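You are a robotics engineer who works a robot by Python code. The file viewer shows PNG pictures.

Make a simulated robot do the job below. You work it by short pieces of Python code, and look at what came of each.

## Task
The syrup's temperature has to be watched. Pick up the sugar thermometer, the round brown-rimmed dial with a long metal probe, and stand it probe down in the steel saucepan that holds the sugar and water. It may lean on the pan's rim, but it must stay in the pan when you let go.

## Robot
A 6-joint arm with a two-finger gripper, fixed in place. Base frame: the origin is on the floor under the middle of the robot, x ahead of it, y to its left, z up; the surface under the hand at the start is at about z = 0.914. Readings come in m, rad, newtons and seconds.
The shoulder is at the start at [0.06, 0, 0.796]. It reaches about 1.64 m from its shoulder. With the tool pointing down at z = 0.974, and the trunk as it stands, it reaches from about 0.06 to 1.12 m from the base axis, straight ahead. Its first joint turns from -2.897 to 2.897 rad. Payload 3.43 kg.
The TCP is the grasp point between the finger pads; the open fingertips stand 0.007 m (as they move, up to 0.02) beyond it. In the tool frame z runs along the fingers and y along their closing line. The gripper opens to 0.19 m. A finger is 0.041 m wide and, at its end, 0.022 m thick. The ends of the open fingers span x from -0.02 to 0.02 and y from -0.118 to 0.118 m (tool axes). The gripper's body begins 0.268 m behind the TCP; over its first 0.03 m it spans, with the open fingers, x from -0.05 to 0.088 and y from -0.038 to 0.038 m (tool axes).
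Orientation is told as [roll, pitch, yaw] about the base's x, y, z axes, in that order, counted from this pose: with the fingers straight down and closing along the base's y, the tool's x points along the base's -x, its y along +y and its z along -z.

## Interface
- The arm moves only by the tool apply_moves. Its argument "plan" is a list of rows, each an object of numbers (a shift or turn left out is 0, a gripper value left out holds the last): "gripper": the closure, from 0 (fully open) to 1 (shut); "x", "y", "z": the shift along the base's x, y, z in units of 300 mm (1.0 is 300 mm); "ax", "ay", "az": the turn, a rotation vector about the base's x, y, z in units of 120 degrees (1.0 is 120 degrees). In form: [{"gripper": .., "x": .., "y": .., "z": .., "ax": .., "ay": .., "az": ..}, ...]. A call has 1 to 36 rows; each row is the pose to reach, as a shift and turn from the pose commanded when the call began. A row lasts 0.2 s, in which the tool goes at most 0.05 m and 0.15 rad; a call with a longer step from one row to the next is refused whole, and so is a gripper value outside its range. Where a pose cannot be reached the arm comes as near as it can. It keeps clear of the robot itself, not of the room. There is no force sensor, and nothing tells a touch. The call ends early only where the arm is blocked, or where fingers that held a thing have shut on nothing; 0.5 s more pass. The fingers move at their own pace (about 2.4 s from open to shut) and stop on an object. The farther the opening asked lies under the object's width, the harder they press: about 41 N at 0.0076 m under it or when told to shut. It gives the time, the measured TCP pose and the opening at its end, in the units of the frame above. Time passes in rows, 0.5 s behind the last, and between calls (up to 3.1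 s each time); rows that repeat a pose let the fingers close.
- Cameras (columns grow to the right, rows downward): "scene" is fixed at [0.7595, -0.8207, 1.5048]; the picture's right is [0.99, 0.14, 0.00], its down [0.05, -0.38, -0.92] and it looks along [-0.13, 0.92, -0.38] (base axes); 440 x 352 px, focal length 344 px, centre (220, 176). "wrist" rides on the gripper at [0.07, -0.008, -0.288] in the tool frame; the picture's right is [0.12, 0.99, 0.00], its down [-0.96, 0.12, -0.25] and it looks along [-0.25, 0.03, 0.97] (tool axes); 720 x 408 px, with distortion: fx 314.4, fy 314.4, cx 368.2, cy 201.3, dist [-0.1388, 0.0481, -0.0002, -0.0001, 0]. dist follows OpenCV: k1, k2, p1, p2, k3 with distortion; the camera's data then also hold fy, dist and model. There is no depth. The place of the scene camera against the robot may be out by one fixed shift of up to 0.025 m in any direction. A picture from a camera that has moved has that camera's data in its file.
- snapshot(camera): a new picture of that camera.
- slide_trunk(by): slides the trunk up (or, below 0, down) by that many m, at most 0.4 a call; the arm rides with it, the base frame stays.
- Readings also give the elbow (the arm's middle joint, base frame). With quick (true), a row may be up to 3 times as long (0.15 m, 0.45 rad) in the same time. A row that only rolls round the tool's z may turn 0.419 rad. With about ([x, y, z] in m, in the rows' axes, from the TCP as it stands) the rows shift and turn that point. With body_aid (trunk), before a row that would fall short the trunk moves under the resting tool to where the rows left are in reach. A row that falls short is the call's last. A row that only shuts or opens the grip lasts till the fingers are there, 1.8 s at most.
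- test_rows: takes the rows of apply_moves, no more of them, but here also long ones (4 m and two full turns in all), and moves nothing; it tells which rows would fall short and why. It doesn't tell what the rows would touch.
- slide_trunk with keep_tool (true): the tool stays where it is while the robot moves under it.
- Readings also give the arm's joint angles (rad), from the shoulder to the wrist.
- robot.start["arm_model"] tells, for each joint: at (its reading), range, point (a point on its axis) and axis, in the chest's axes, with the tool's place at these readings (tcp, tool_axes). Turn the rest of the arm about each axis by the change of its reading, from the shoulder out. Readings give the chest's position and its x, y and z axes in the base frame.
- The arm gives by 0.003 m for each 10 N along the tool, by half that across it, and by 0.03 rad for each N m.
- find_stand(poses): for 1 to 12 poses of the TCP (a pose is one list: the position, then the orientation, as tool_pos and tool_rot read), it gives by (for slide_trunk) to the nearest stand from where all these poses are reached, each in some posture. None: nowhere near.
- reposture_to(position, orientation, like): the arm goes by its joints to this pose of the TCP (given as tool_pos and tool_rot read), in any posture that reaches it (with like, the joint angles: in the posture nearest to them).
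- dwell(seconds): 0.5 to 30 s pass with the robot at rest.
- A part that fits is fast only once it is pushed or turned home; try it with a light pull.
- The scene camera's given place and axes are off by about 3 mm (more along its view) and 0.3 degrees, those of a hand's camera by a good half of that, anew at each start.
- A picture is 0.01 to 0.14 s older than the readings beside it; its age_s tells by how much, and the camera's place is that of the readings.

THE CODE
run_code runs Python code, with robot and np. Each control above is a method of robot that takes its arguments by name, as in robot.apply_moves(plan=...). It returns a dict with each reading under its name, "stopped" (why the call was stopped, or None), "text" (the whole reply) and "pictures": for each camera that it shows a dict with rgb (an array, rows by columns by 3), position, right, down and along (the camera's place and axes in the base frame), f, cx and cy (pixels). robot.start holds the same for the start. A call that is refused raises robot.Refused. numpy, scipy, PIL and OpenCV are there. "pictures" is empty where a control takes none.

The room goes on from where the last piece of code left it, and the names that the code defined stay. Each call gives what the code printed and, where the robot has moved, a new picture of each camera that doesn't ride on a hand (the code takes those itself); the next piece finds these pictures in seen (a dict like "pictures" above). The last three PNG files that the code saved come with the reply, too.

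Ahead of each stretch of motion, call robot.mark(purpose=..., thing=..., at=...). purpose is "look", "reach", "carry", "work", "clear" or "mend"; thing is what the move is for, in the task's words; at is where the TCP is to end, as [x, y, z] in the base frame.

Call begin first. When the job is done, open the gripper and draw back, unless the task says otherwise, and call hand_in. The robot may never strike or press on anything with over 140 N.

Request:
begin()

```text
The code runs in /workdir/runs/start0.
time_s: 0.0
tool_pos: [0.586, -0.0526, 1.3386]
tool_rot: [0.001, 0.0, 0.0]
grip_width: 0.19
joint angles: [0.101, 0.049, 0.0, 1.1, 0.0, 1.995, -0.101]
elbow: [0.1418, -0.0078, 1.5014]
trunk travel left (down, up): [-0.171, 0.069]
chest position: [-0.0003, -0.0001, 0.7967]
chest axes: [[1.0, 0.0004, 0.0], [-0.0004, 1.0, 0.0], [0.0, 0.0, 1.0]]
at 0 s; pictures: scene
```

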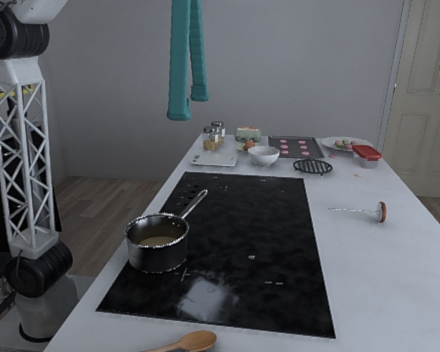

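```python
from PIL import Image
import cv2
print(robot.start.keys())
print(robot.start['text'])
print(robot.start['arm_model'])
s=robot.snapshot(camera='scene'); w=robot.snapshot(camera='wrist')
S=s['pictures']['scene']; W=w['pictures']['wrist']
for P in (S,W): print({k:v for k,v in P.items() if k!='rgb'})
Image.fromarray(S['rgb']).resize((1320,1056),Image.LANCZOS).save('s.png')
Image.fromarray(W['rgb']).resize((1440,816),Image.LANCZOS).save('w.png')
```

```text
dict_keys(['stopped', 'text', 'time_s', 'tool_pos', 'tool_rot', 'grip_width', 'joint angles', 'elbow', 'trunk travel left (down, up)', 'chest position', 'chest axes', 'pictures', 'arm_model'])
time_s: 0.0
tool_pos: [0.586, -0.0526, 1.3386]
tool_rot: [0.001, 0.0, 0.0]
grip_width: 0.19
joint angles: [0.101, 0.049, 0.0, 1.1, 0.0, 1.995, -0.101]
elbow: [0.1418, -0.0078, 1.5014]
trunk travel left (down, up): [-0.171, 0.069]
chest position: [-0.0003, -0.0001, 0.7967]
chest axes: [[1.0, 0.0004, 0.0], [-0.0004, 1.0, 0.0], [0.0, 0.0, 1.0]]
{'at': [0.10053, 0.04835, 0.0, 1.09903, 0.0, 1.99439, -0.10088], 'range': [[-2.86234, 2.86234], [-1.46608, 2.05949], [0.0, 0.0], [0.03491, 2.56563], [-2.86234, 2.86234], [-2.00713, 2.00713], [-3.00197, 3.00197]], 'point': [[0.06, 0.0, -0.2143], [0.06, 0.0, 0.0001], [0.0702, -0.0011, 0.2121], [0.1412, -0.0083, 0.7046], [0.2705, -0.0213, 0.8154], [0.5865, -0.0532, 0.9586], [0.5865, -0.0532, 0.8886]], 'axis': [[0.0, 0.0, -1.0], [0.1004, 0.995, 0.0], [0.0, 0.0, 0.0], [0.1004, 0.995, 0.0], [0.907, -0.0915, 0.411], [0.1004, 0.9949, 0.0], [0.0, 0.0, -1.0]], 'slides': [False, False, False, False, False, False, False], 'tcp': [0.5865, -0.0532, 0.5436], 'tool_axes': [[-1.0, -0.0004, 0.0], [-0.0004, 1.0, 0.0], [0.0, 0.0, -1.0]]}
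{'position': array([ 0.7595, -0.8207,  1.5048]), 'right': array([0.9904, 0.1382, 0.    ]), 'down': array([ 0.0528, -0.3784, -0.9241]), 'along': array([-0.1277,  0.9153, -0.3821]), 'f': 344.5, 'cx': 220.0, 'cy': 176.0, 'age_s': 0.038}
{'position': array([ 0.5164, -0.061 ,  1.6274]), 'right': array([-1.195e-01,  9.929e-01,  9.000e-04]), 'down': array([0.9616, 0.1155, 0.2489]), 'along': array([ 0.247 ,  0.0306, -0.9685]), 'f': 314.4, 'cx': 368.2, 'cy': 201.3, 'fy': 314.4, 'dist': array([-1.388e-01,  4.810e-02, -2.000e-04, -1.000e-04,  0.000e+00]), 'model': 'radial', 'age_s': 0.052}
at 0 s; pictures: s.png, w.png
```

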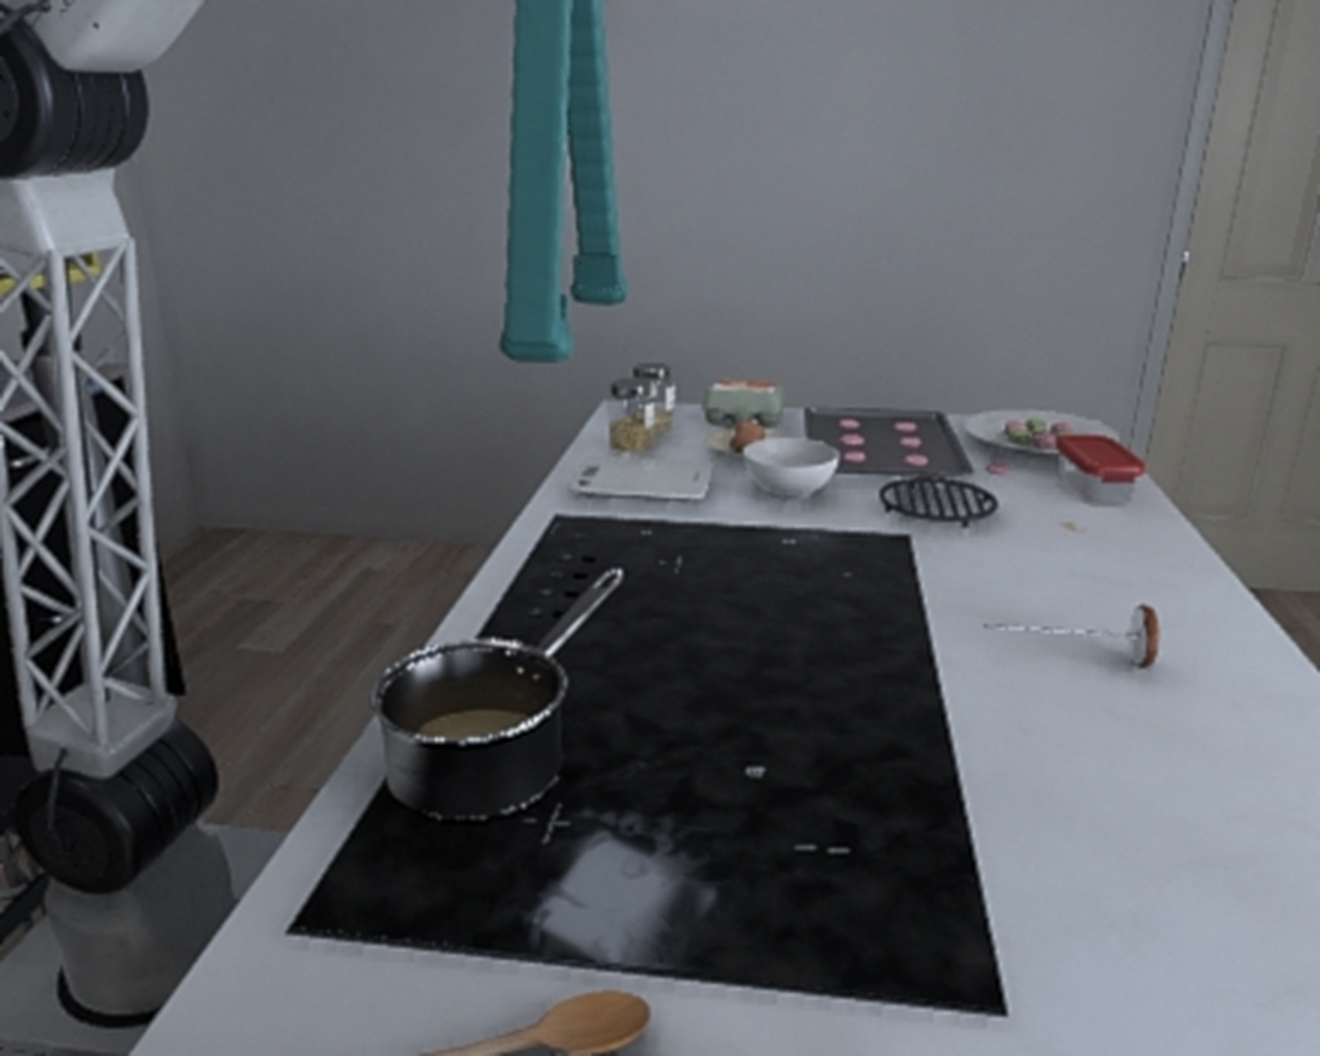

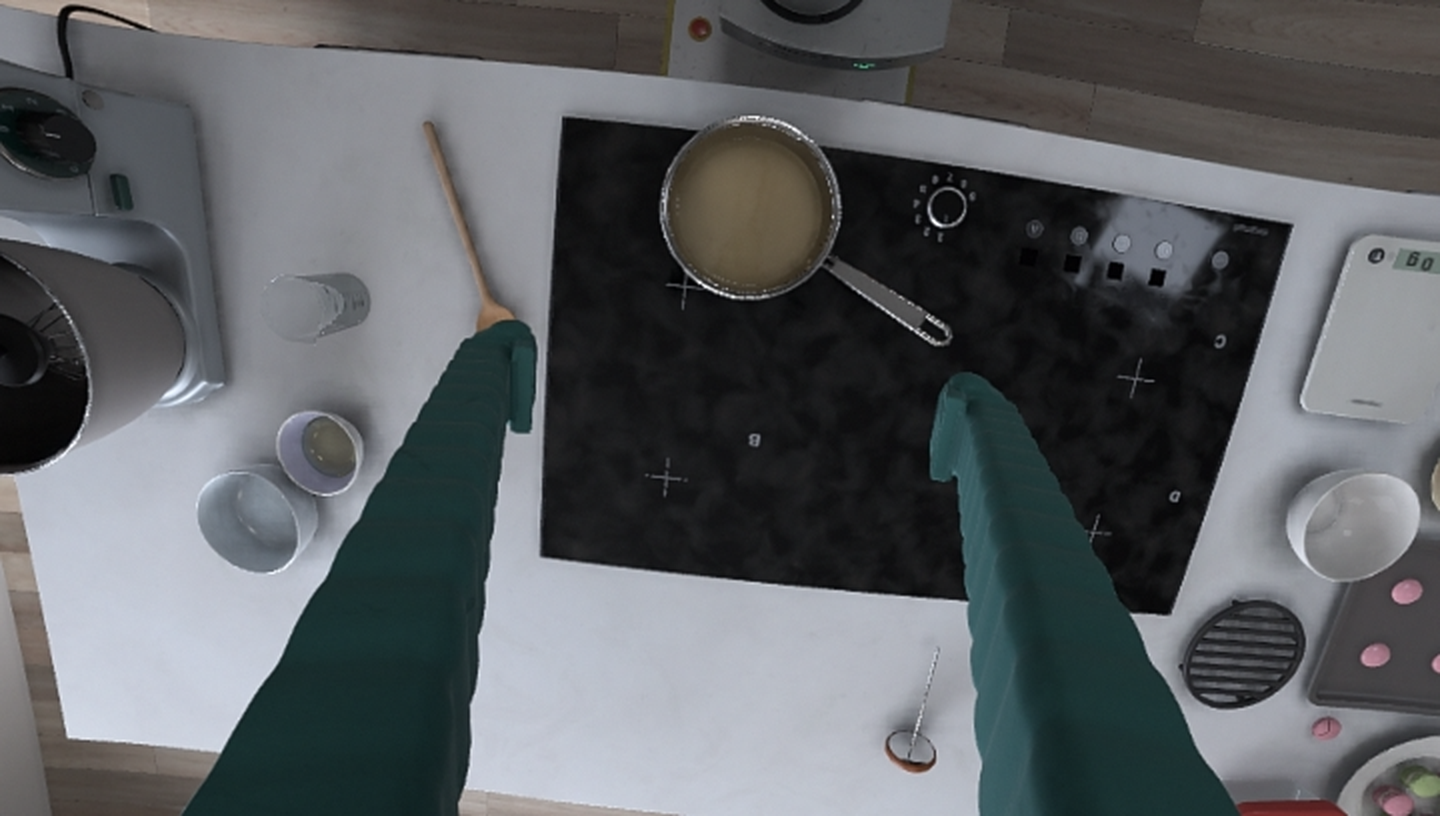

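```python
def ray(P,u,v):
    if 'dist' in P:
        K=np.array([[P['f'],0,P['cx']],[0,P['fy'],P['cy']],[0,0,1]])
        x,y=cv2.undistortPointsIter(np.array([[[u,v]]],float),K,np.array(P['dist']),None,None,(3,100,1e-9))[0,0]
    else:
        x=(u-P['cx'])/P['f']; y=(v-P['cy'])/P['f']
    d=P['along']+x*P['right']+y*P['down']
    return d/np.linalg.norm(d)
def onz(P,u,v,z):
    d=ray(P,u,v); return P['position']+d*(z-P['position'][2])/d[2]
def proj(P,X):
    X=np.atleast_2d(X)-P['position']
    c=np.stack([X@P['right'],X@P['down'],X@P['along']],1)
    x=c[:,0]/c[:,2]; y=c[:,1]/c[:,2]
    if 'dist' in P:
        k1,k2,p1,p2,k3=P['dist']; r2=x*x+y*y
        g=1+k1*r2+k2*r2**2+k3*r2**3
        x,y=x*g+2*p1*x*y+p2*(r2+2*x*x), y*g+p1*(r2+2*y*y)+2*p2*x*y
    return np.stack([P['cx']+P['f']*x,P['cy']+P['f']*y],1)
def tri(obs):
    A=np.zeros((3,3));b=np.zeros(3)
    for P,u,v in obs:
        d=ray(P,u,v);M=np.eye(3)-np.outer(d,d);A+=M;b+=M@P['position']
    X=np.linalg.solve(A,b)
    return X,[np.round(proj(P,X)[0]-[u,v],1) for P,u,v in obs]
def crop(P,u0,v0,u1,v1,k,name,pts=None):
    im=Image.fromarray(P['rgb'][v0:v1,u0:u1]).resize(((u1-u0)*k,(v1-v0)*k),Image.BICUBIC)
    a=np.array(im)
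    if pts is not None:
        for p in pts:
            cv2.circle(a,(int(round((p[0]-u0+0.5)*k)),int(round((p[1]-v0+0.5)*k))),1,(255,0,0),-1)
    Image.fromarray(a).save(name)
S0,W0=S,W
crop(S,315,185,405,235,14,'a.png')
crop(W,420,310,500,400,12,'b.png')
crop(S,110,175,220,285,10,'c.png')
```

```text
at 0 s; pictures: a.png, b.png, c.png
```

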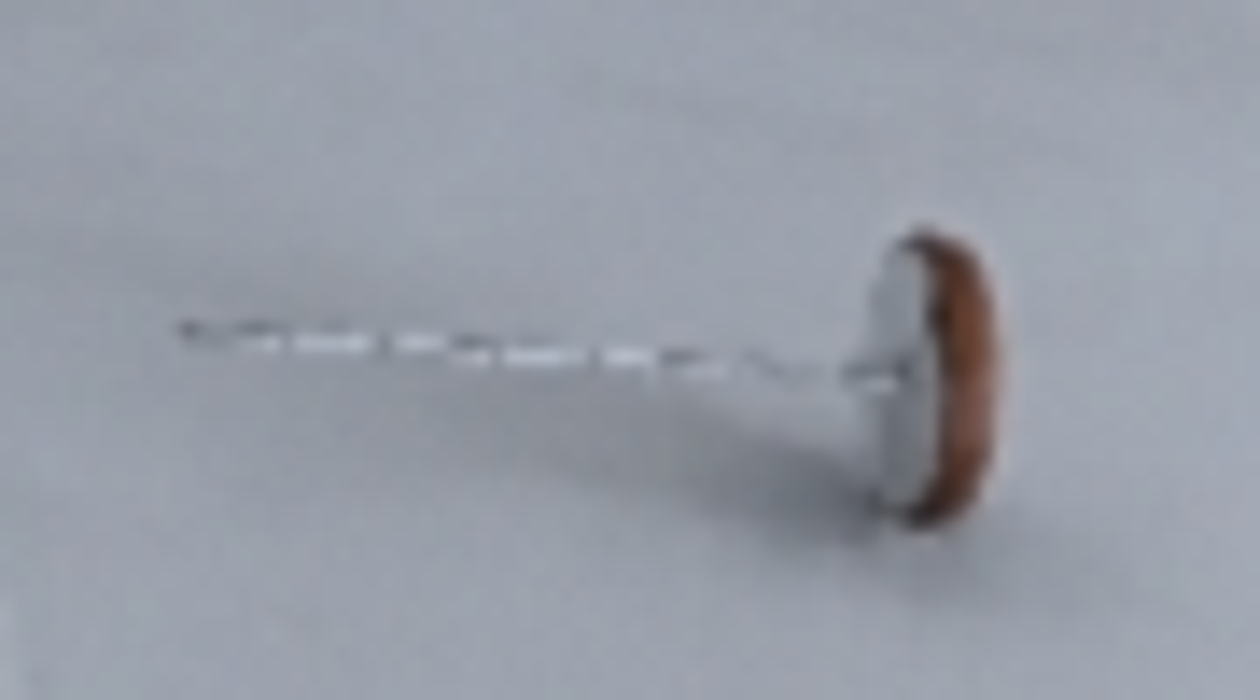

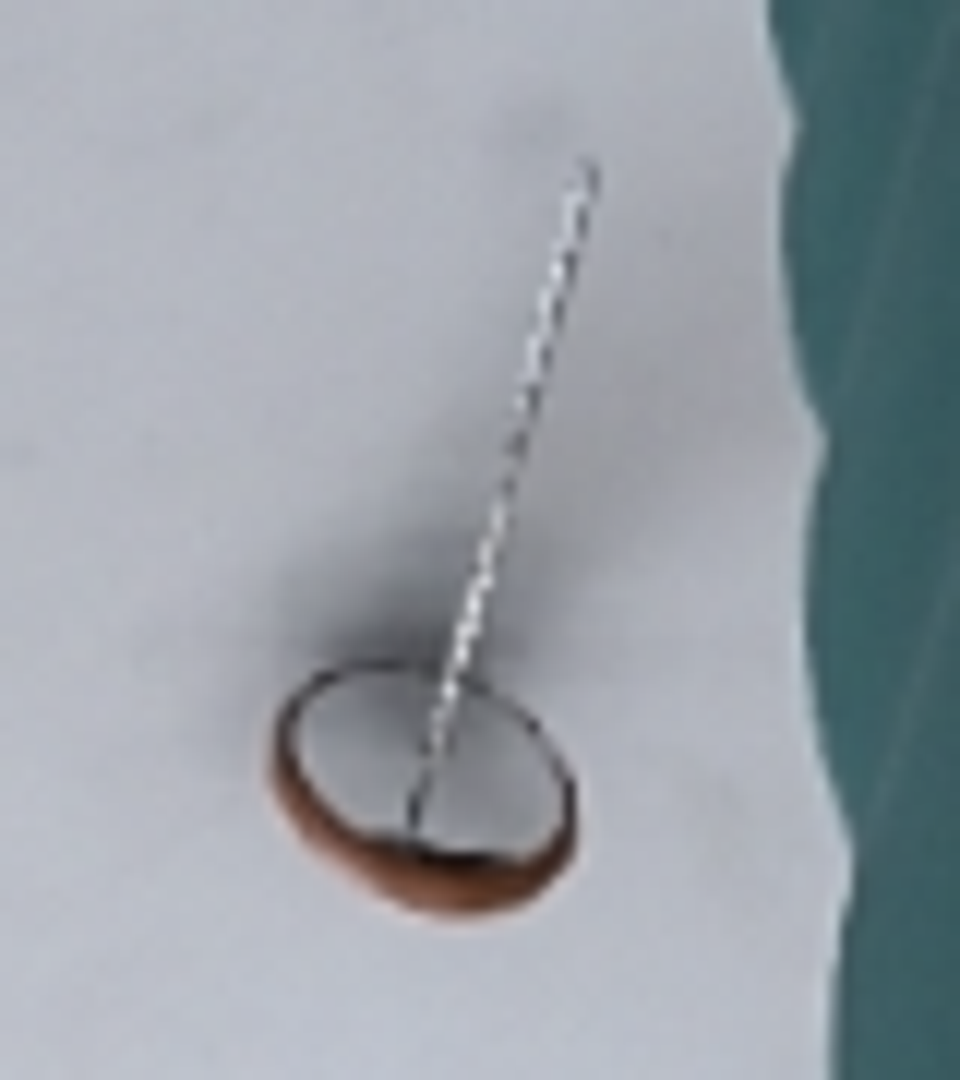

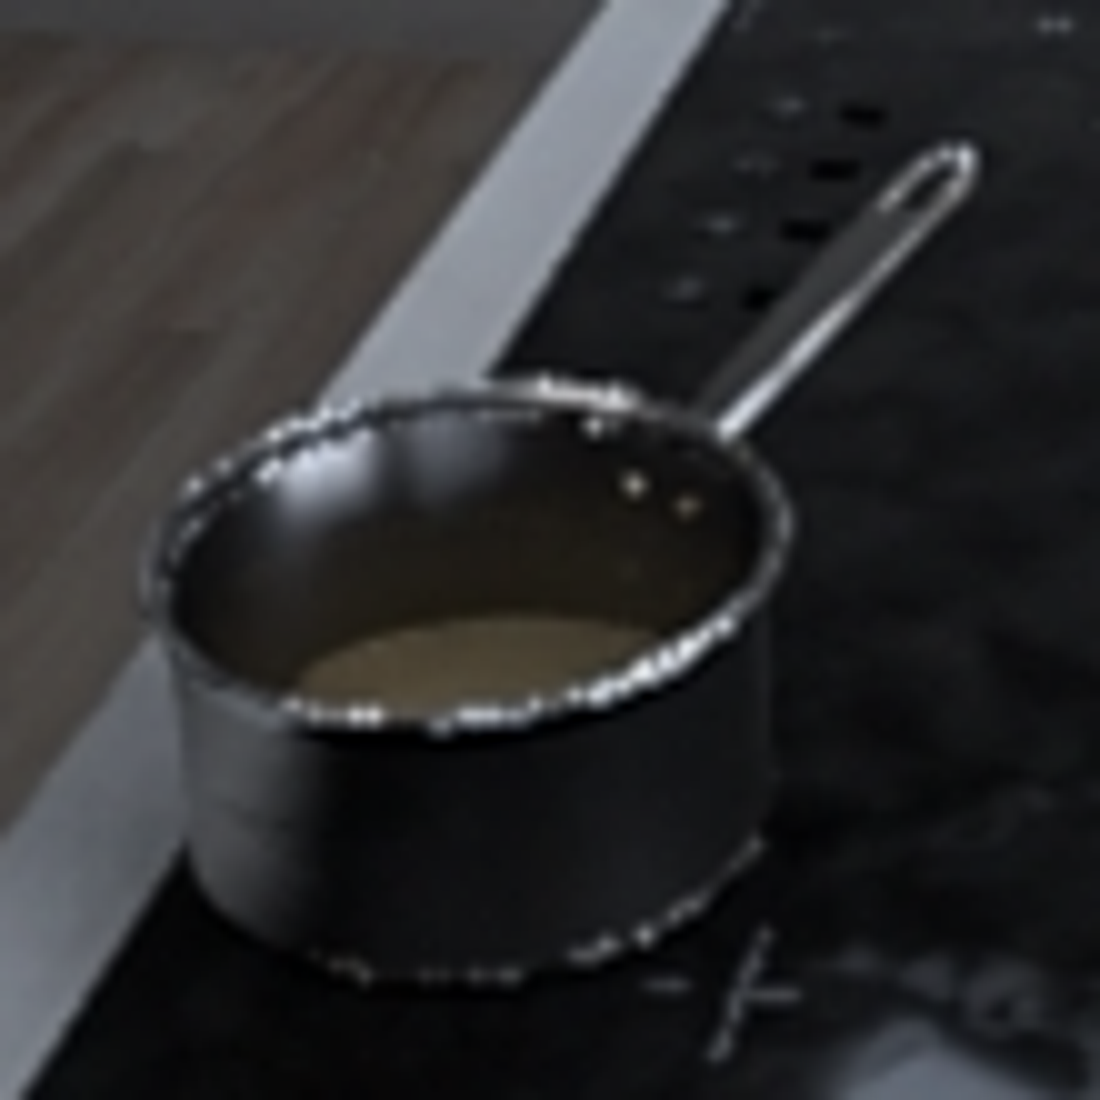

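```python
sc=[(288/3,932/3),(1007/3,1015/3),(911/3,535/3),(555/3,516/3)]
wc=[(563/2,116/2),(540/2,556/2),(1171/2,613/2),(1294/2,224/2)]
for a,b in zip(sc,wc):
    print(onz(S,*a,0.918).round(4),onz(W,*b,0.918).round(4),tri([(S,*a),(W,*b)]))
print('tip',onz(S,315+178/14,185+330/14,0.916),onz(W,420+592/12,310+158/12,0.916),tri([(S,315+178/14,185+330/14),(W,420+592/12,310+158/12)]))
print('dial',onz(S,315+935/14,185+380/14,0.95),onz(W,420+425/12,310+787/12,0.95),tri([(S,315+935/14,185+380/14),(W,420+425/12,310+787/12)]))
crop(W,320,45,490,185,8,'a.png')
```

```text
[ 0.3936 -0.2542  0.918 ] [ 0.4027 -0.2625  0.918 ] (array([ 0.40132297, -0.2613925 ,  0.92576088]), [array([1.3, 0. ]), array([-0.4, -1.3])])
[ 0.9244 -0.2584  0.918 ] [ 0.9271 -0.2625  0.918 ] (array([ 0.92408578, -0.26149021,  0.92171027]), [array([ 0.3, -0.2]), array([-0. , -0.3])])
[0.9305 0.6091 0.918 ] [0.9245 0.5956 0.918 ] (array([0.92614439, 0.59437304, 0.92184614]), [array([-0.7,  0.4]), array([0.4, 1.3])])
[0.3978 0.6103 0.918 ] [0.4006 0.5939 0.918 ] (array([0.40315822, 0.58492319, 0.92818902]), [array([-0.2,  0. ]), array([0.1, 0.4])])
tip [0.99397977 0.33657293 0.916     ] [1.0024853  0.27310983 0.916     ] (array([0.9763094 , 0.25457227, 0.95676528]), [array([-0.4,  0.2]), array([0.1, 0.6])])
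dial [1.156685   0.26851787 0.95      ] [1.15333088 0.25862854 0.95      ] (array([1.15146743, 0.25727747, 0.9544377 ]), [array([-0.4,  0.3]), array([0.1, 0.7])])
at 0 s; pictures: a.png
```

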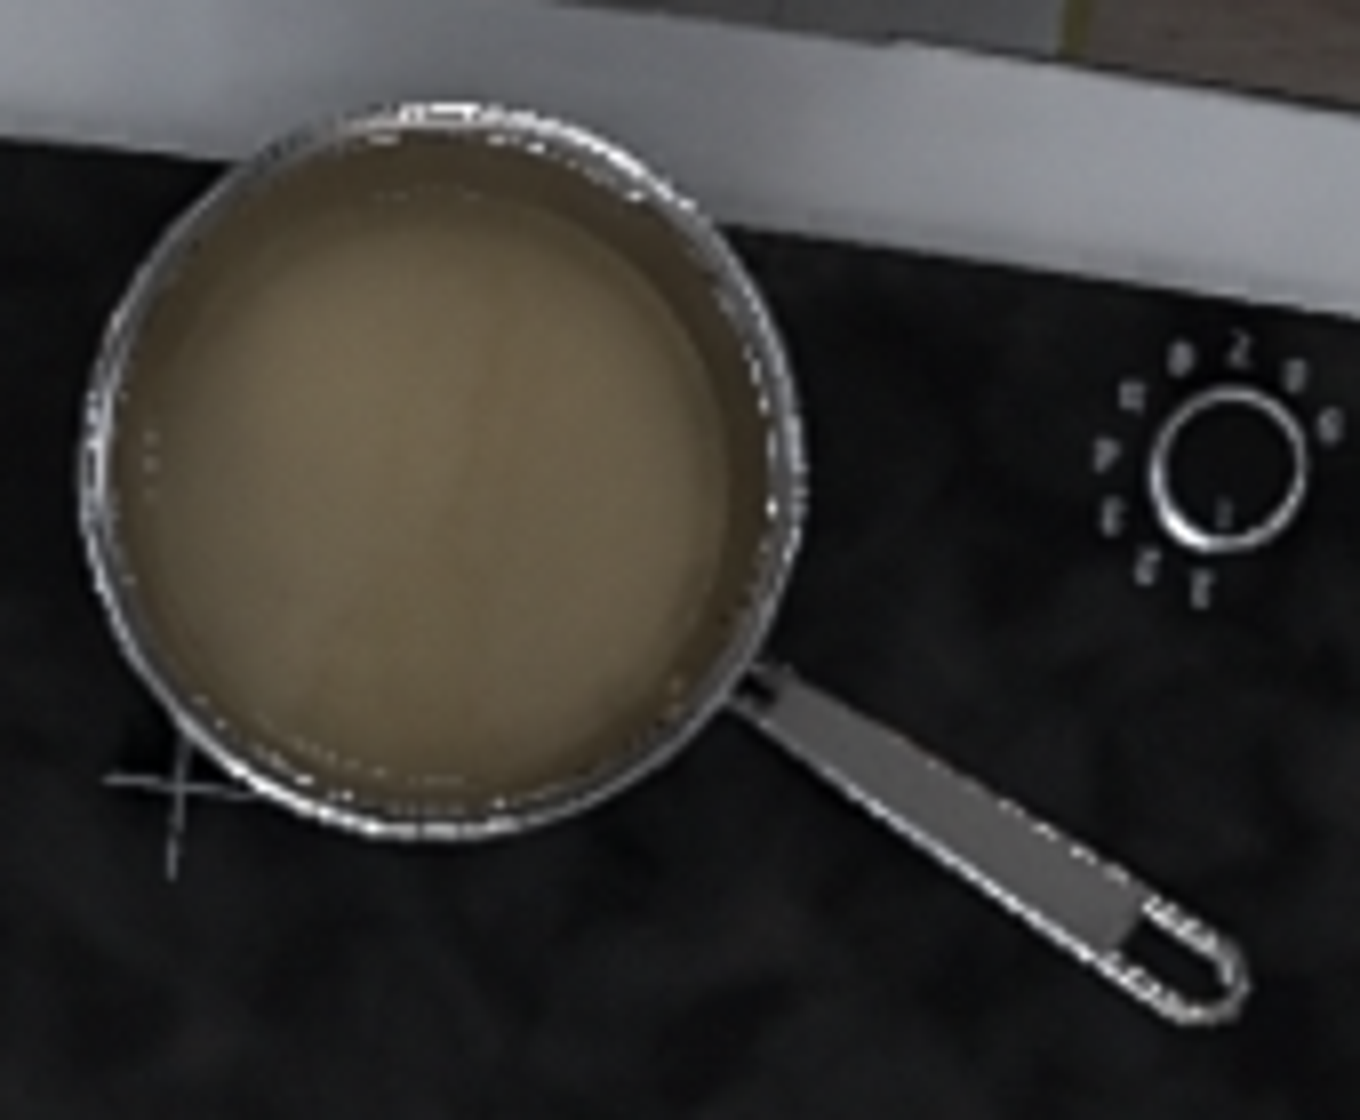

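```python
from scipy.optimize import least_squares
rimW=[(450,101),(600,135),(700,210),(775,325),(808,480),(775,620),(650,775),(560,820),(440,842),(300,815),(180,735),(105,610),(78,470),(105,325),(170,222),(300,130)]
rimW=[(320+u/8,45+v/8) for u,v in rimW]
rimS=[(140,585),(185,490),(270,428),(400,392),(550,378),(680,408),(760,460),(793,525),(770,590),(700,655),(600,705),(450,733),(300,722),(200,682),(155,635)]
rimS=[(110+u/10,175+v/10) for u,v in rimS]
botS=[(195,870),(240,925),(350,975),(480,982),(600,955),(700,905),(760,850)]
botS=[(110+u/10,175+v/10) for u,v in botS]
pairs=list(zip(sc,wc))+[((110+745/10,175+992/10),(320+180/8,45+787/8)),((756/3,771/3),(754/2,439/2)),((822/3,849/3),(667/2,477/2)),((678/3,564/3),(1136/2,378/2))]
others=[((315+178/14,185+330/14),(420+592/12,310+158/12)),((315+935/14,185+380/14),(420+425/12,310+787/12))]
def shifted(d):
    Q=dict(S0);Q['position']=S0['position']+d;return Q
def res(p):
    Q=shifted(p[:3]); z=p[3]; r=[]
    for a,b in pairs: r+=list(proj(Q,onz(W0,*b,z))[0]-a)
    r.append((z-0.918)/0.002)
    return r
o=least_squares(res,[0,0,0,0.918]);print(o.x,np.round(o.fun,1))
dS=o.x[:3];Sc=shifted(dS)
for a,b in others: print(tri([(Sc,*a),(W0,*b)]))
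def res(p):
    r=[]
    for P,L in ((W0,rimW),(Sc,rimS)):
        for u,v in L: r.append(np.linalg.norm(onz(P,u,v,p[2])[:2]-p[:2])-p[3])
    return r
o=least_squares(res,[0.5,-0.05,1,0.09]);print(o.x,np.round(o.fun,4));pan=o.x
print([np.linalg.norm(onz(Sc,u,v,0.92)[:2]-pan[:2]).round(4) for u,v in botS])
# dial size
c=tri([(Sc,*others[1][0]),(W0,*others[1][1])])[0]
for P,a,b in ((Sc,(315+925/14,185+228/14),(315+915/14,185+533/14)),(W0,(420+268/12,310+750/12),(420+580/12,310+830/12))):
    print(np.arccos(ray(P,*a)@ray(P,*b))*np.linalg.norm(c-P['position']))
```

```text
[ 0.00243305  0.00130768 -0.00852837  0.918     ] [ 0.3  0.5  1.1 -1.  -1.5 -0.6 -0.9 -0.3  0.4  0.7 -0.2  0.6 -0.3 -0.2
 -0.5  0.2  0. ]
(array([0.98030439, 0.25791252, 0.94824322]), [array([ 0., -0.]), array([ 0. , -0.1])])
(array([1.15578693, 0.25996008, 0.94680323]), [array([ 0.1, -0.1]), array([-0. , -0.2])])
[ 0.48396029 -0.05102654  1.01190171  0.08724342] [-0.0011 -0.0005 -0.0009 -0.001   0.0001 -0.0005 -0.0005 -0.001  -0.0007
 -0.0003  0.0001 -0.0011 -0.001  -0.0005 -0.0006 -0.0011 -0.0017 -0.0004
  0.0033  0.0015  0.0036 -0.0001 -0.0017 -0.0007 -0.0008  0.0004  0.0028
  0.0031  0.002   0.0005 -0.0012]
[np.float64(0.0804), np.float64(0.0745), np.float64(0.07), np.float64(0.068), np.float64(0.0679), np.float64(0.071), np.float64(0.0763)]
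0.07243651557099312
0.07178219322758268
at 0 s; pictures: none, as the robot has not moved
```

```python
from scipy.spatial.transform import Rotation as Ro, Slerp
AM=robot.start['arm_model']; R0=np.diag([-1.,1,-1])
def fk(q,chz=0.7967):
    p=np.array(AM['tcp']);R=np.array(AM['tool_axes']).T
    pts=[np.array(x) for x in AM['point']]
    for i in range(6,-1,-1):
        r=Ro.from_rotvec(np.array(AM['axis'][i])*(q[i]-AM['at'][i])).as_matrix();c=np.array(AM['point'][i])
        p=c+r@(p-c);R=r@R
        for j in range(i+1,7): pts[j]=c+r@(pts[j]-c)
    return p+[0,0,chz],R,[x+[0,0,chz] for x in pts]
def ik(p,rot,q0,chz=0.7967):
    idx=[0,1,3,4,5,6]
    def f(x):
        q=np.zeros(7);q[idx]=x;pp,R,_=fk(q,chz)
        return np.r_[pp-p,0.3*Ro.from_matrix(R@(rot.as_matrix()@R0).T).as_rotvec()]
    o=least_squares(f,np.array(q0)[idx]);q=np.zeros(7);q[idx]=o.x
    return q,np.linalg.norm(o.fun)
E=lambda r,p,y:Ro.from_euler('xyz',[r,p,y],degrees=True)
cmd_p=np.array(robot.start['tool_pos']);cmd_R=E(0,0,0);cmd_g=0.
def row(p,R,g):
    d=(np.array(p)-cmd_p)/0.3;a=(R*cmd_R.inv()).as_rotvec()/np.radians(120)
    return dict(gripper=float(g),x=float(d[0]),y=float(d[1]),z=float(d[2]),ax=float(a[0]),ay=float(a[1]),az=float(a[2]))
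g=np.array([1.156,0.26,0.955])
for b in (8,10,12,15):
    q,e=ik(g,E(0,-b,0.7),AM['at']);print(b,q.round(2),round(e,4),fk(q)[2][3].round(3))
    print(robot.test_rows(plan=[row(g,E(0,-b,0.7),0.4)])['text'])
qg,_=ik(g,E(0,-12,0.7),AM['at'])
for yaw in (0,-30,-45,-60,-90,45,90):
    u=np.array([np.cos(np.radians(yaw)),np.sin(np.radians(yaw)),0])
    p=np.array([pan[0],pan[1],1.045])+0.05*u
    q=qg
    for t in np.linspace(0,1,15):
        q,e=ik(g+(p-g)*t+[0,0,0.2*np.sin(np.pi*t)],E(0,-12-44*t,yaw*t),q)
    print(yaw,q.round(2),round(e,4),fk(q)[2][3].round(3),fk(q)[2][5].round(3))
    print(robot.test_rows(plan=[row(p,E(0,-56,yaw),0.4)])['text'])
print('handle tip',tri([(Sc,110+968/10,175+148/10),(W0,320+1245/8,45+1005/8)]))
```

```text
8 [-0.24  0.9   0.    0.44 -0.03  1.67  0.23] 0.0 [0.625 0.141 1.201]
every row is in reach
10 [-0.25  0.84  0.    0.57 -0.04  1.56  0.23] 0.0 [0.601 0.137 1.234]
every row is in reach
12 [-0.25  0.79  0.    0.67 -0.05  1.47  0.24] 0.0 [0.581 0.134 1.259]
every row is in reach
15 [-0.26  0.74  0.    0.79 -0.06  1.36  0.25] 0.0 [0.555 0.129 1.288]
every row is in reach
0 [ 0.37 -0.6   0.    2.52  0.86  0.41 -1.04] 0.0 [-0.273  0.131  1.409] [ 0.19  -0.051  1.277]
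every row is in reach
-30 [-0.52 -0.49  0.    2.48 -1.13  0.91  1.67] 0.0 [-0.194 -0.144  1.443] [0.229 0.096 1.277]
every row is in reach
-45 [-0.63 -0.36  0.    2.42 -1.08  1.19  1.91] 0.0 [-0.108 -0.122  1.475] [0.276 0.157 1.277]
every row is in reach
-60 [-0.63 -0.24  0.    2.34 -1.    1.37  2.08] 0.0 [-0.038 -0.073  1.495] [0.337 0.204 1.277]
every row is in reach
-90 [-0.52 -0.03  0.    2.15 -0.8   1.63  2.31] 0.0 [0.084 0.014 1.505] [0.484 0.243 1.277]
every row is in reach
45 [ 0.88 -0.25  0.    2.35  1.01  1.35 -2.06] 0.0 [-0.023  0.099  1.494] [ 0.276 -0.259  1.277]
would fall short: row 1 (row 1: the arm would meet the robot's body; short by 0.119 m and 0.489 rad; no clear posture reaches the last pose from here; it does with the tool turned by [0.105, 0.105, 0.209] rad about the base axes; with body_aid the robot looks for a place from which the rows are in reach)
90 [ 0.68  0.05  0.    2.06  0.71  1.73 -2.4 ] 0.0 [ 0.125 -0.053  1.501] [ 0.484 -0.345  1.277]
every row is in reach
handle tip (array([0.58266681, 0.15519013, 1.03942474]), [array([-0.4,  0.1]), array([0.1, 0.6])])
at 0 s; pictures: scene
```

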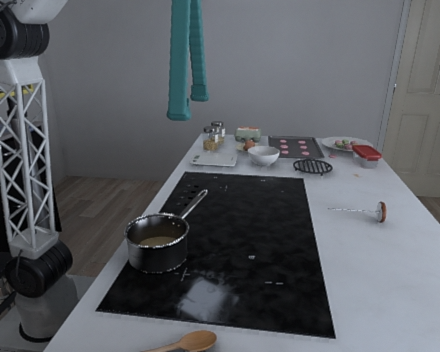

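```python
from scipy.interpolate import CubicSpline, PchipInterpolator
def make(wps,step=0.04,rstep=0.11,nmin=3):
    # wps: list of (p,R,g); smooth path from the commanded pose
    ps=np.array([cmd_p]+[np.array(w[0],float) for w in wps]);Rs=[cmd_R]+[w[1] for w in wps];gs=[cmd_g]+[w[2] for w in wps]
    es=np.array([r.as_euler('xyz') for r in Rs])
    c=[0]
    for i in range(len(wps)): c.append(c[-1]+max(np.linalg.norm(ps[i+1]-ps[i])/step,(Rs[i+1]*Rs[i].inv()).magnitude()/rstep,1e-3))
    F=PchipInterpolator(c,np.c_[ps,es,gs])
    for n in range(nmin,37):
        t=(np.arange(n)+0.5)/n; k=min(0.5,3/n)
        v=np.minimum(1,np.minimum(t,1-t)/k); s=np.r_[0,np.cumsum(v)]/v.sum()*c[-1]
        X=F(np.clip(s,0,c[-1]));RR=Ro.from_euler('xyz',X[:,3:6])
        if np.linalg.norm(np.diff(X[:,:3],axis=0),axis=1).max()<=step*1.1 and (RR[1:]*RR[:-1].inv()).magnitude().max()<=rstep*1.1: break
    return [(X[i,:3],RR[i],float(np.clip(X[i,6],0,1))) for i in range(1,len(X))]
def run(path,**kw):
    global cmd_p,cmd_R,cmd_g,last
    last=robot.apply_moves(plan=[row(*x) for x in path],**kw)
    cmd_p,cmd_R,cmd_g=np.array(path[-1][0]),path[-1][1],path[-1][2]
    print(len(path),'rows; stopped:',last['stopped'],'cmd',cmd_p.round(4));print(last['text']);return last
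def wsnap():
    r=robot.snapshot(camera='wrist');P=r['pictures']['wrist'];P['tp']=np.array(r['tool_pos']);P['tR']=Ro.from_euler('xyz',r['tool_rot']).as_matrix()@R0;return P
Rg=E(0,-11,0.7);tz=Rg.apply([0,0,-1])
pre=np.array([1.156,0.26,0.95])-0.085*tz
path=make([(pre,Rg,0.42)],step=0.042)
print(robot.test_rows(plan=[row(*x) for x in path])['text'])
robot.mark(purpose='reach',thing='sugar thermometer',at=[1.156,0.26,0.955])
run(path)
W1=wsnap();Image.fromarray(W1['rgb']).resize((1440,816),Image.LANCZOS).save('w.png')
print(proj(W1,np.array([[1.156,0.26,0.948],[0.980,0.258,0.948]])))
```

```text
every row is in reach
19 rows; stopped: None cmd [1.1398 0.2598 1.0334]
time_s: 4.4
tool_pos: [1.1397, 0.2585, 1.0341]
tool_rot: [-0.001, -0.189, 0.013]
grip_width: 0.1108
joint angles: [-0.251, 0.871, 0.0, 0.339, -0.045, 1.749, 0.229]
elbow: [0.615, 0.1412, 1.2128]
joints allow a turn about the tool's z of: [2.793, -3.142]
trunk travel left (down, up): [-0.171, 0.069]
chest position: [-0.0002, -0.0, 0.7967]
chest axes: [[1.0, 0.0, -0.0001], [0.0, 1.0, -0.0002], [0.0001, 0.0002, 1.0]]
Traceback (most recent call last):
  File "code6", line 29, in <module>
    W1=wsnap();Image.fromarray(W1['rgb']).resize((1440,816),Image.LANCZOS).save('w.png')
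  File "code6", line 22, in wsnap
    r=robot.snapshot(camera='wrist');P=r['pictures']['wrist'];P['tp']=np.array(r['tool_pos']);P['tR']=Ro.from_euler('xyz',r['tool_rot']).as_matrix()@R0;return P
                                                                               ~^^^^^^^^^^^^
KeyError: 'tool_pos'
at 4 s; pictures: scene
```

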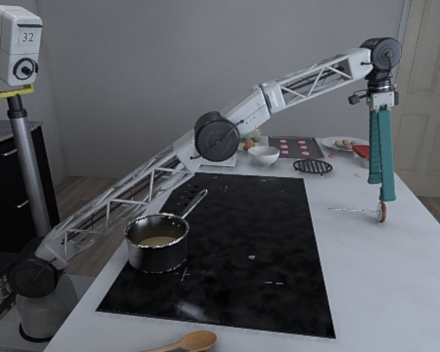

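```python
def wsnap():
    r=robot.snapshot(camera='wrist');P=r['pictures']['wrist'];P['tp']=np.array(last['tool_pos']);P['tR']=Ro.from_euler('xyz',last['tool_rot']).as_matrix()@R0;return P
W1=wsnap();Image.fromarray(W1['rgb']).resize((1440,816),Image.LANCZOS).save('w.png')
pp=proj(W1,np.array([[1.156,0.26,0.948],[0.980,0.258,0.948]]));print(pp)
print({k:v for k,v in W1.items() if k!='rgb'})
S1=seen['scene']
crop(S1,315,150,415,235,11,'a.png')
```

```text
[[369.93435865 181.09404717]
 [390.25778764  22.13731301]]
{'position': array([1.0172, 0.248 , 1.3036]), 'right': array([-0.1272,  0.9917, -0.0221]), 'down': array([0.8974, 0.1245, 0.4234]), 'along': array([ 0.4226,  0.034 , -0.9057]), 'f': 314.4, 'cx': 368.2, 'cy': 201.3, 'fy': 314.4, 'dist': array([-1.388e-01,  4.810e-02, -2.000e-04, -1.000e-04,  0.000e+00]), 'model': 'radial', 'age_s': 0.035, 'tp': array([1.1397, 0.2585, 1.0341]), 'tR': array([[-9.82109609e-01, -1.28117664e-02,  1.87873827e-01],
       [-1.27681442e-02,  9.99917444e-01,  1.44241300e-03],
       [-1.87876796e-01, -9.82192439e-04, -9.82192112e-01]])}
at 4 s; pictures: w.png, a.png
```

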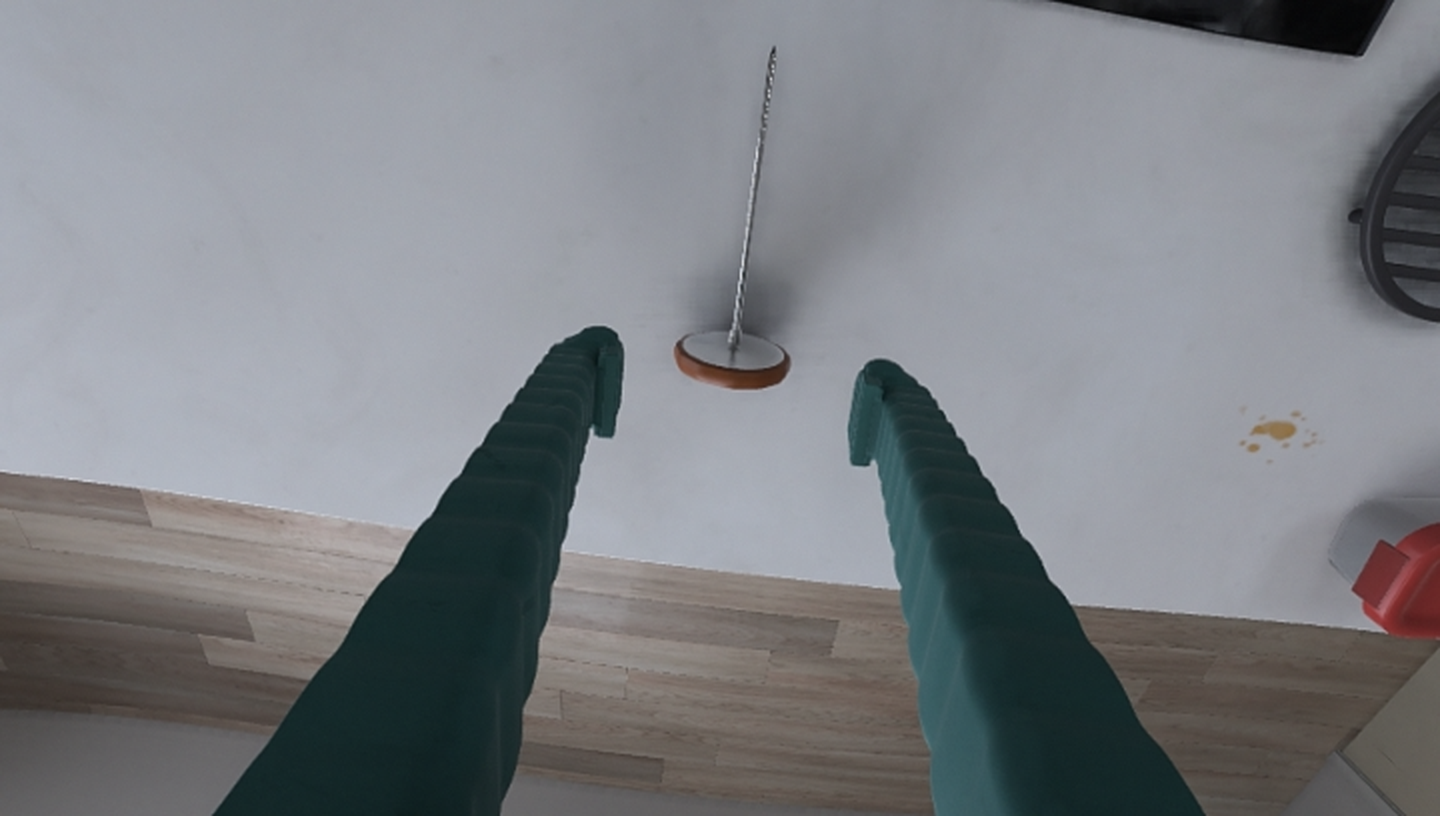

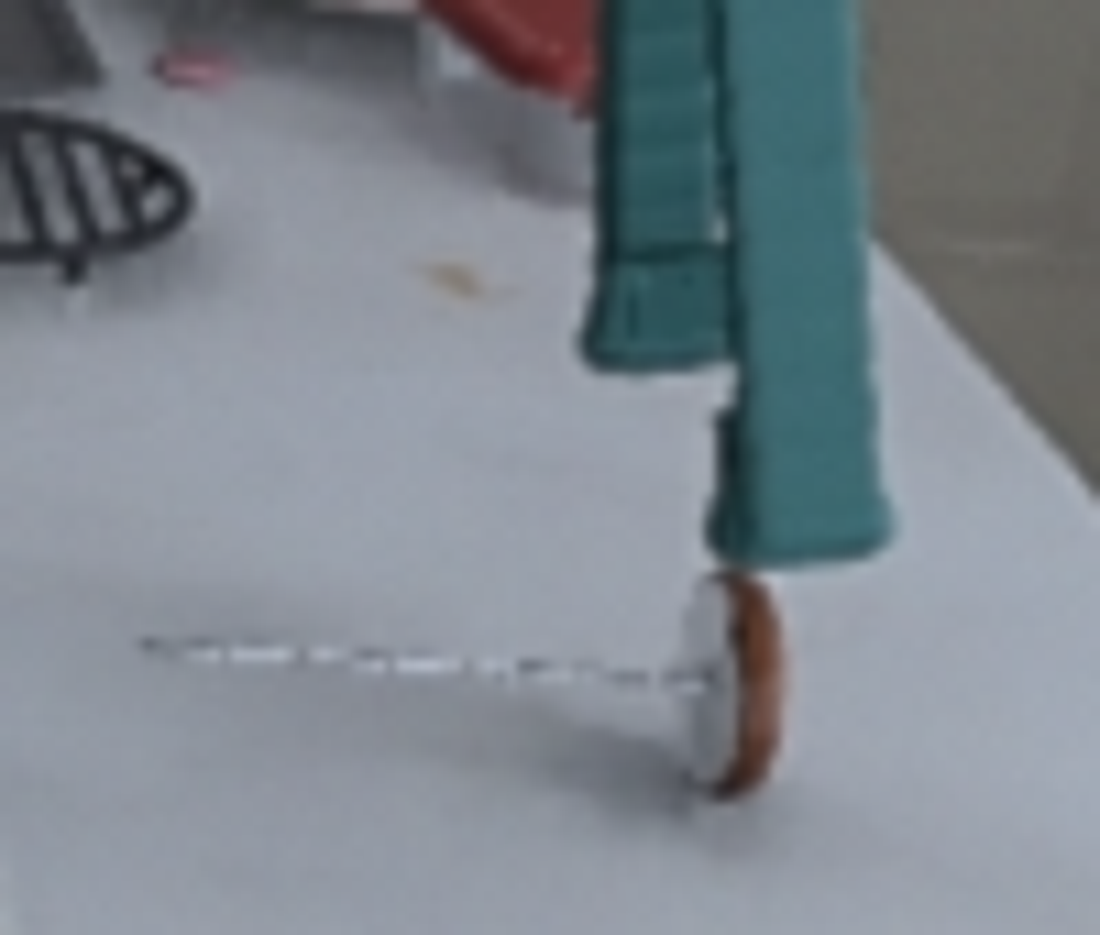

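```python
crop(W1,285,150,455,245,8,'a.png')
crop(W1,360,10,410,60,14,'b.png')
crop(W1,330,155,405,200,18,'c.png')
```

```text
at 4 s; pictures: a.png, b.png, c.png
```

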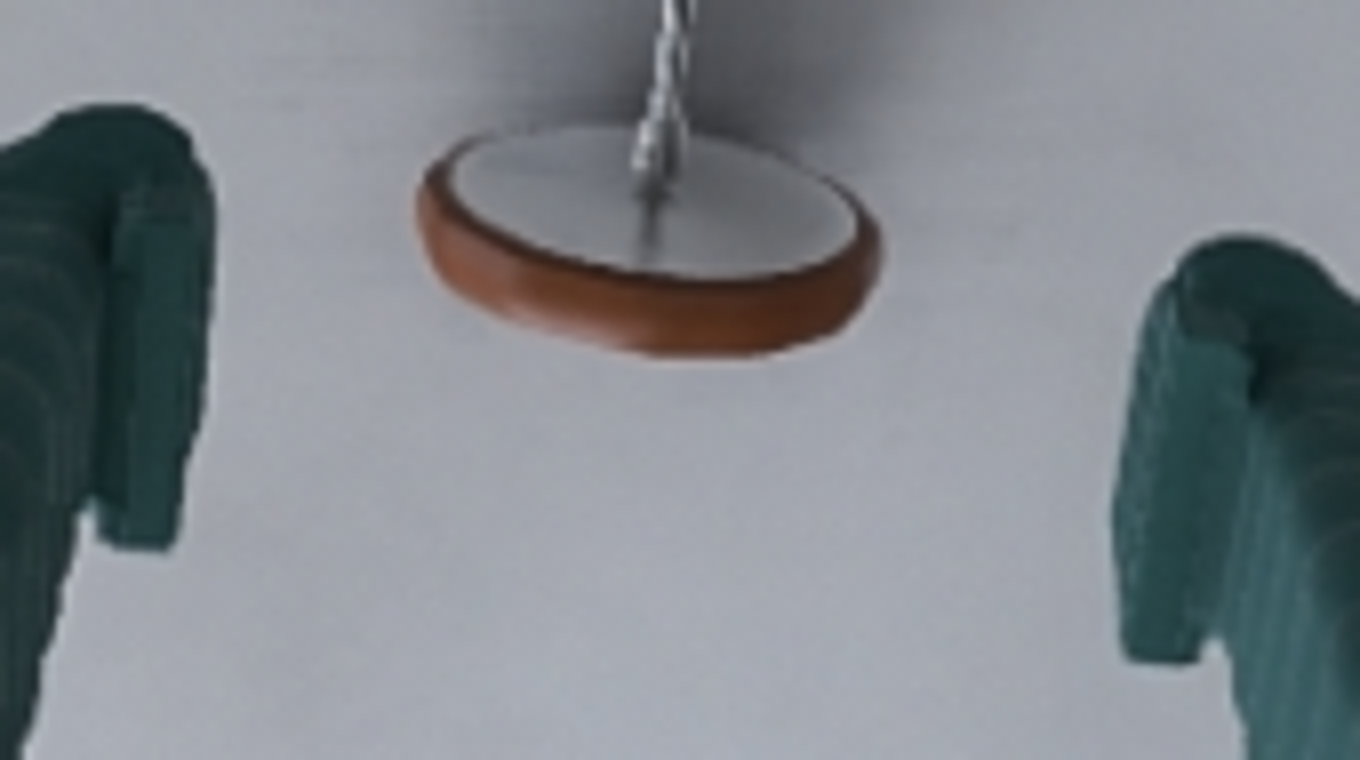

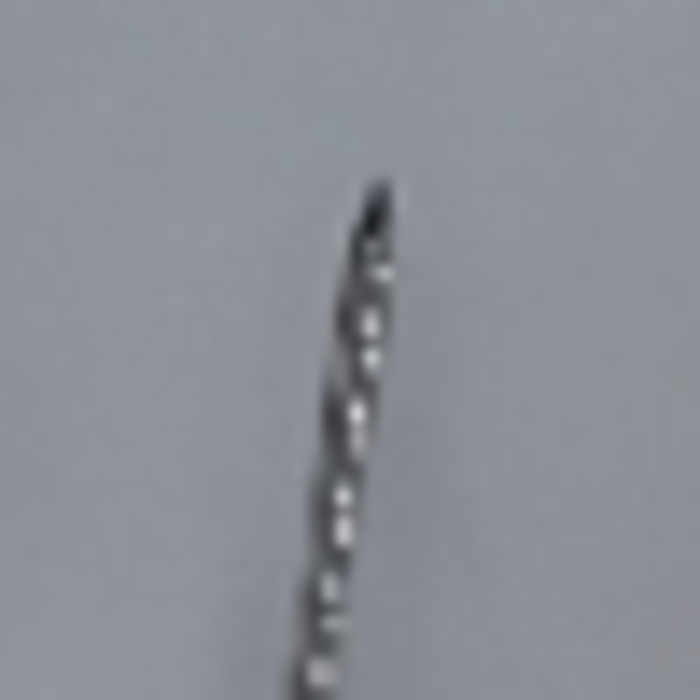

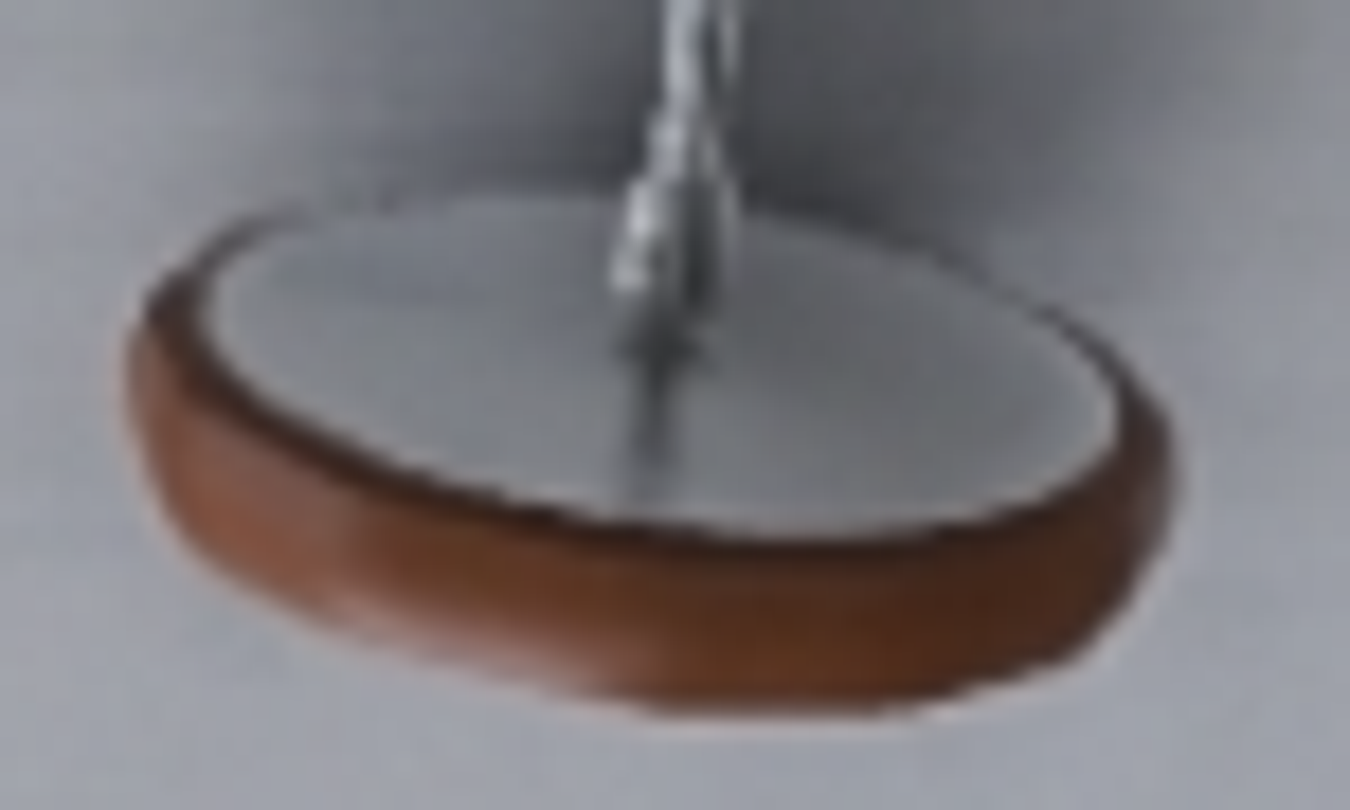

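```python
tipW1=(360+381/14,10+178/14)
print('tip',tri([(W1,*tipW1),(W0,*others[0][1])]),onz(W1,*tipW1,0.949))
L=(330+125/18,155+365/18);Rr=(330+1180/18,155+480/18)
cW1=((L[0]+Rr[0])/2,(L[1]+Rr[1])/2)
print('dial',tri([(W1,*cW1),(W0,*others[1][1])]),onz(W1,*cW1,0.949))
print(onz(W1,*L,0.949),onz(W1,*Rr,0.949))
print('back centre',onz(W1,330+662/18,155+352/18,0.949))
print('top edges',onz(W1,330+640/18,155+525/18,0.949+0.031),onz(W1,330+640/18,155+560/18,0.984),onz(W1,330+620/18,155+710/18,0.984))
print('hob corner',tri([(W1,1362/2,56/2),(W0,*wc[2])]))
print('stain',tri([(W1,1278/2,430/2),(Sc,315+455/11,150+278/11)]))
# finger pads in the tool frame
def tool(P,X): return (np.array(X)-P['tp'])@P['tR']
def on_tz(P,u,v,z):
    o=tool(P,P['position']);d=ray(P,u,v)@P['tR'];return o+d*(z-o[2])/d[2]
for u,v in ((215,205),(185,470),(1145,320),(1112,530),(110,103),(1245,235)):
    print((u,v),on_tz(W1,285+u/8,150+v/8,0.012).round(4))
for u,v in ((172,552),(1125,662)):
    print((u,v),on_tz(W1,285+u/8,150+v/8,-0.022).round(4))
```

```text
tip (array([0.98037053, 0.25620445, 0.9492958 ]), [array([ 1.3, -0.6]), array([-0.5,  0.2])]) [0.98105098 0.2549853  0.949     ]
dial (array([1.15000957, 0.2558182 , 0.95446846]), [array([ 0.7, -0.5]), array([-0.3,  0.2])]) [1.15285028 0.25511963 0.949     ]
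[1.15351834 0.21961369 0.949     ] [1.15211025 0.2907589  0.949     ]
back centre [1.14778244 0.25512083 0.949     ]
top edges [1.14779302 0.25457532 0.98      ] [1.14846148 0.25477869 0.984     ] [1.15855632 0.25479203 0.984     ]
hob corner (array([0.92845501, 0.59999928, 0.90974837]), [array([ 3. , -0.1]), array([-0.9, -0.3])])
stain (array([1.16595723, 0.6662764 , 0.91448846]), [array([-0.1,  0.2]), array([-0.1,  0. ])])
(215, 205) [ 0.0131 -0.0573  0.012 ]
(185, 470) [-0.0206 -0.0585  0.012 ]
(1145, 320) [0.0121 0.0569 0.012 ]
(1112, 530) [-0.0149  0.0572  0.012 ]
(110, 103) [ 0.0241 -0.0709  0.012 ]
(1245, 235) [0.024  0.0675 0.012 ]
(172, 552) [-0.02   -0.0538 -0.022 ]
(1125, 662) [-0.0205  0.0537 -0.022 ]
at 4 s; pictures: none, as the robot has not moved
```

```python
Rg=E(0,-11,0.0);M=Rg.as_matrix()@R0
dial=np.array([1.153,0.2558,0.949])
gp=dial-M@np.array([0.005,0,0.006])+[0,0.001,-0.0005]
cl=lambda w:1-w/0.19
robot.mark(purpose='reach',thing='sugar thermometer',at=gp.tolist())
path=make([(gp,Rg,cl(0.092))],step=0.025)
path+= [(gp,Rg,cl(0.084)),(gp,Rg,cl(0.074)),(gp,Rg,cl(0.061)),(gp,Rg,cl(0.061))]
run(path)
W2=wsnap();Image.fromarray(W2['rgb']).resize((1440,816),Image.LANCZOS).save('w.png')
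S2=robot.snapshot(camera='scene')['pictures']['scene'];crop(S2,315,160,415,245,11,'a.png')
crop(W2,285,150,455,245,8,'b.png')
```

```text
10 rows; stopped: None cmd [1.1568 0.2568 0.9553]
time_s: 8.1
tool_pos: [1.1574, 0.2564, 0.9562]
tool_rot: [-0.005, -0.19, -0.004]
grip_width: 0.0707
joint angles: [-0.248, 0.82, 0.0, 0.607, -0.049, 1.529, 0.248]
elbow: [0.5902, 0.1325, 1.2437]
joints allow a turn about the tool's z of: [2.618, -3.142]
trunk travel left (down, up): [-0.171, 0.069]
chest position: [-0.0002, -0.0, 0.7967]
chest axes: [[1.0, 0.0001, -0.0001], [-0.0001, 1.0, -0.0002], [0.0001, 0.0002, 1.0]]
at 8 s; pictures: scene, w.png, a.png, b.png
```

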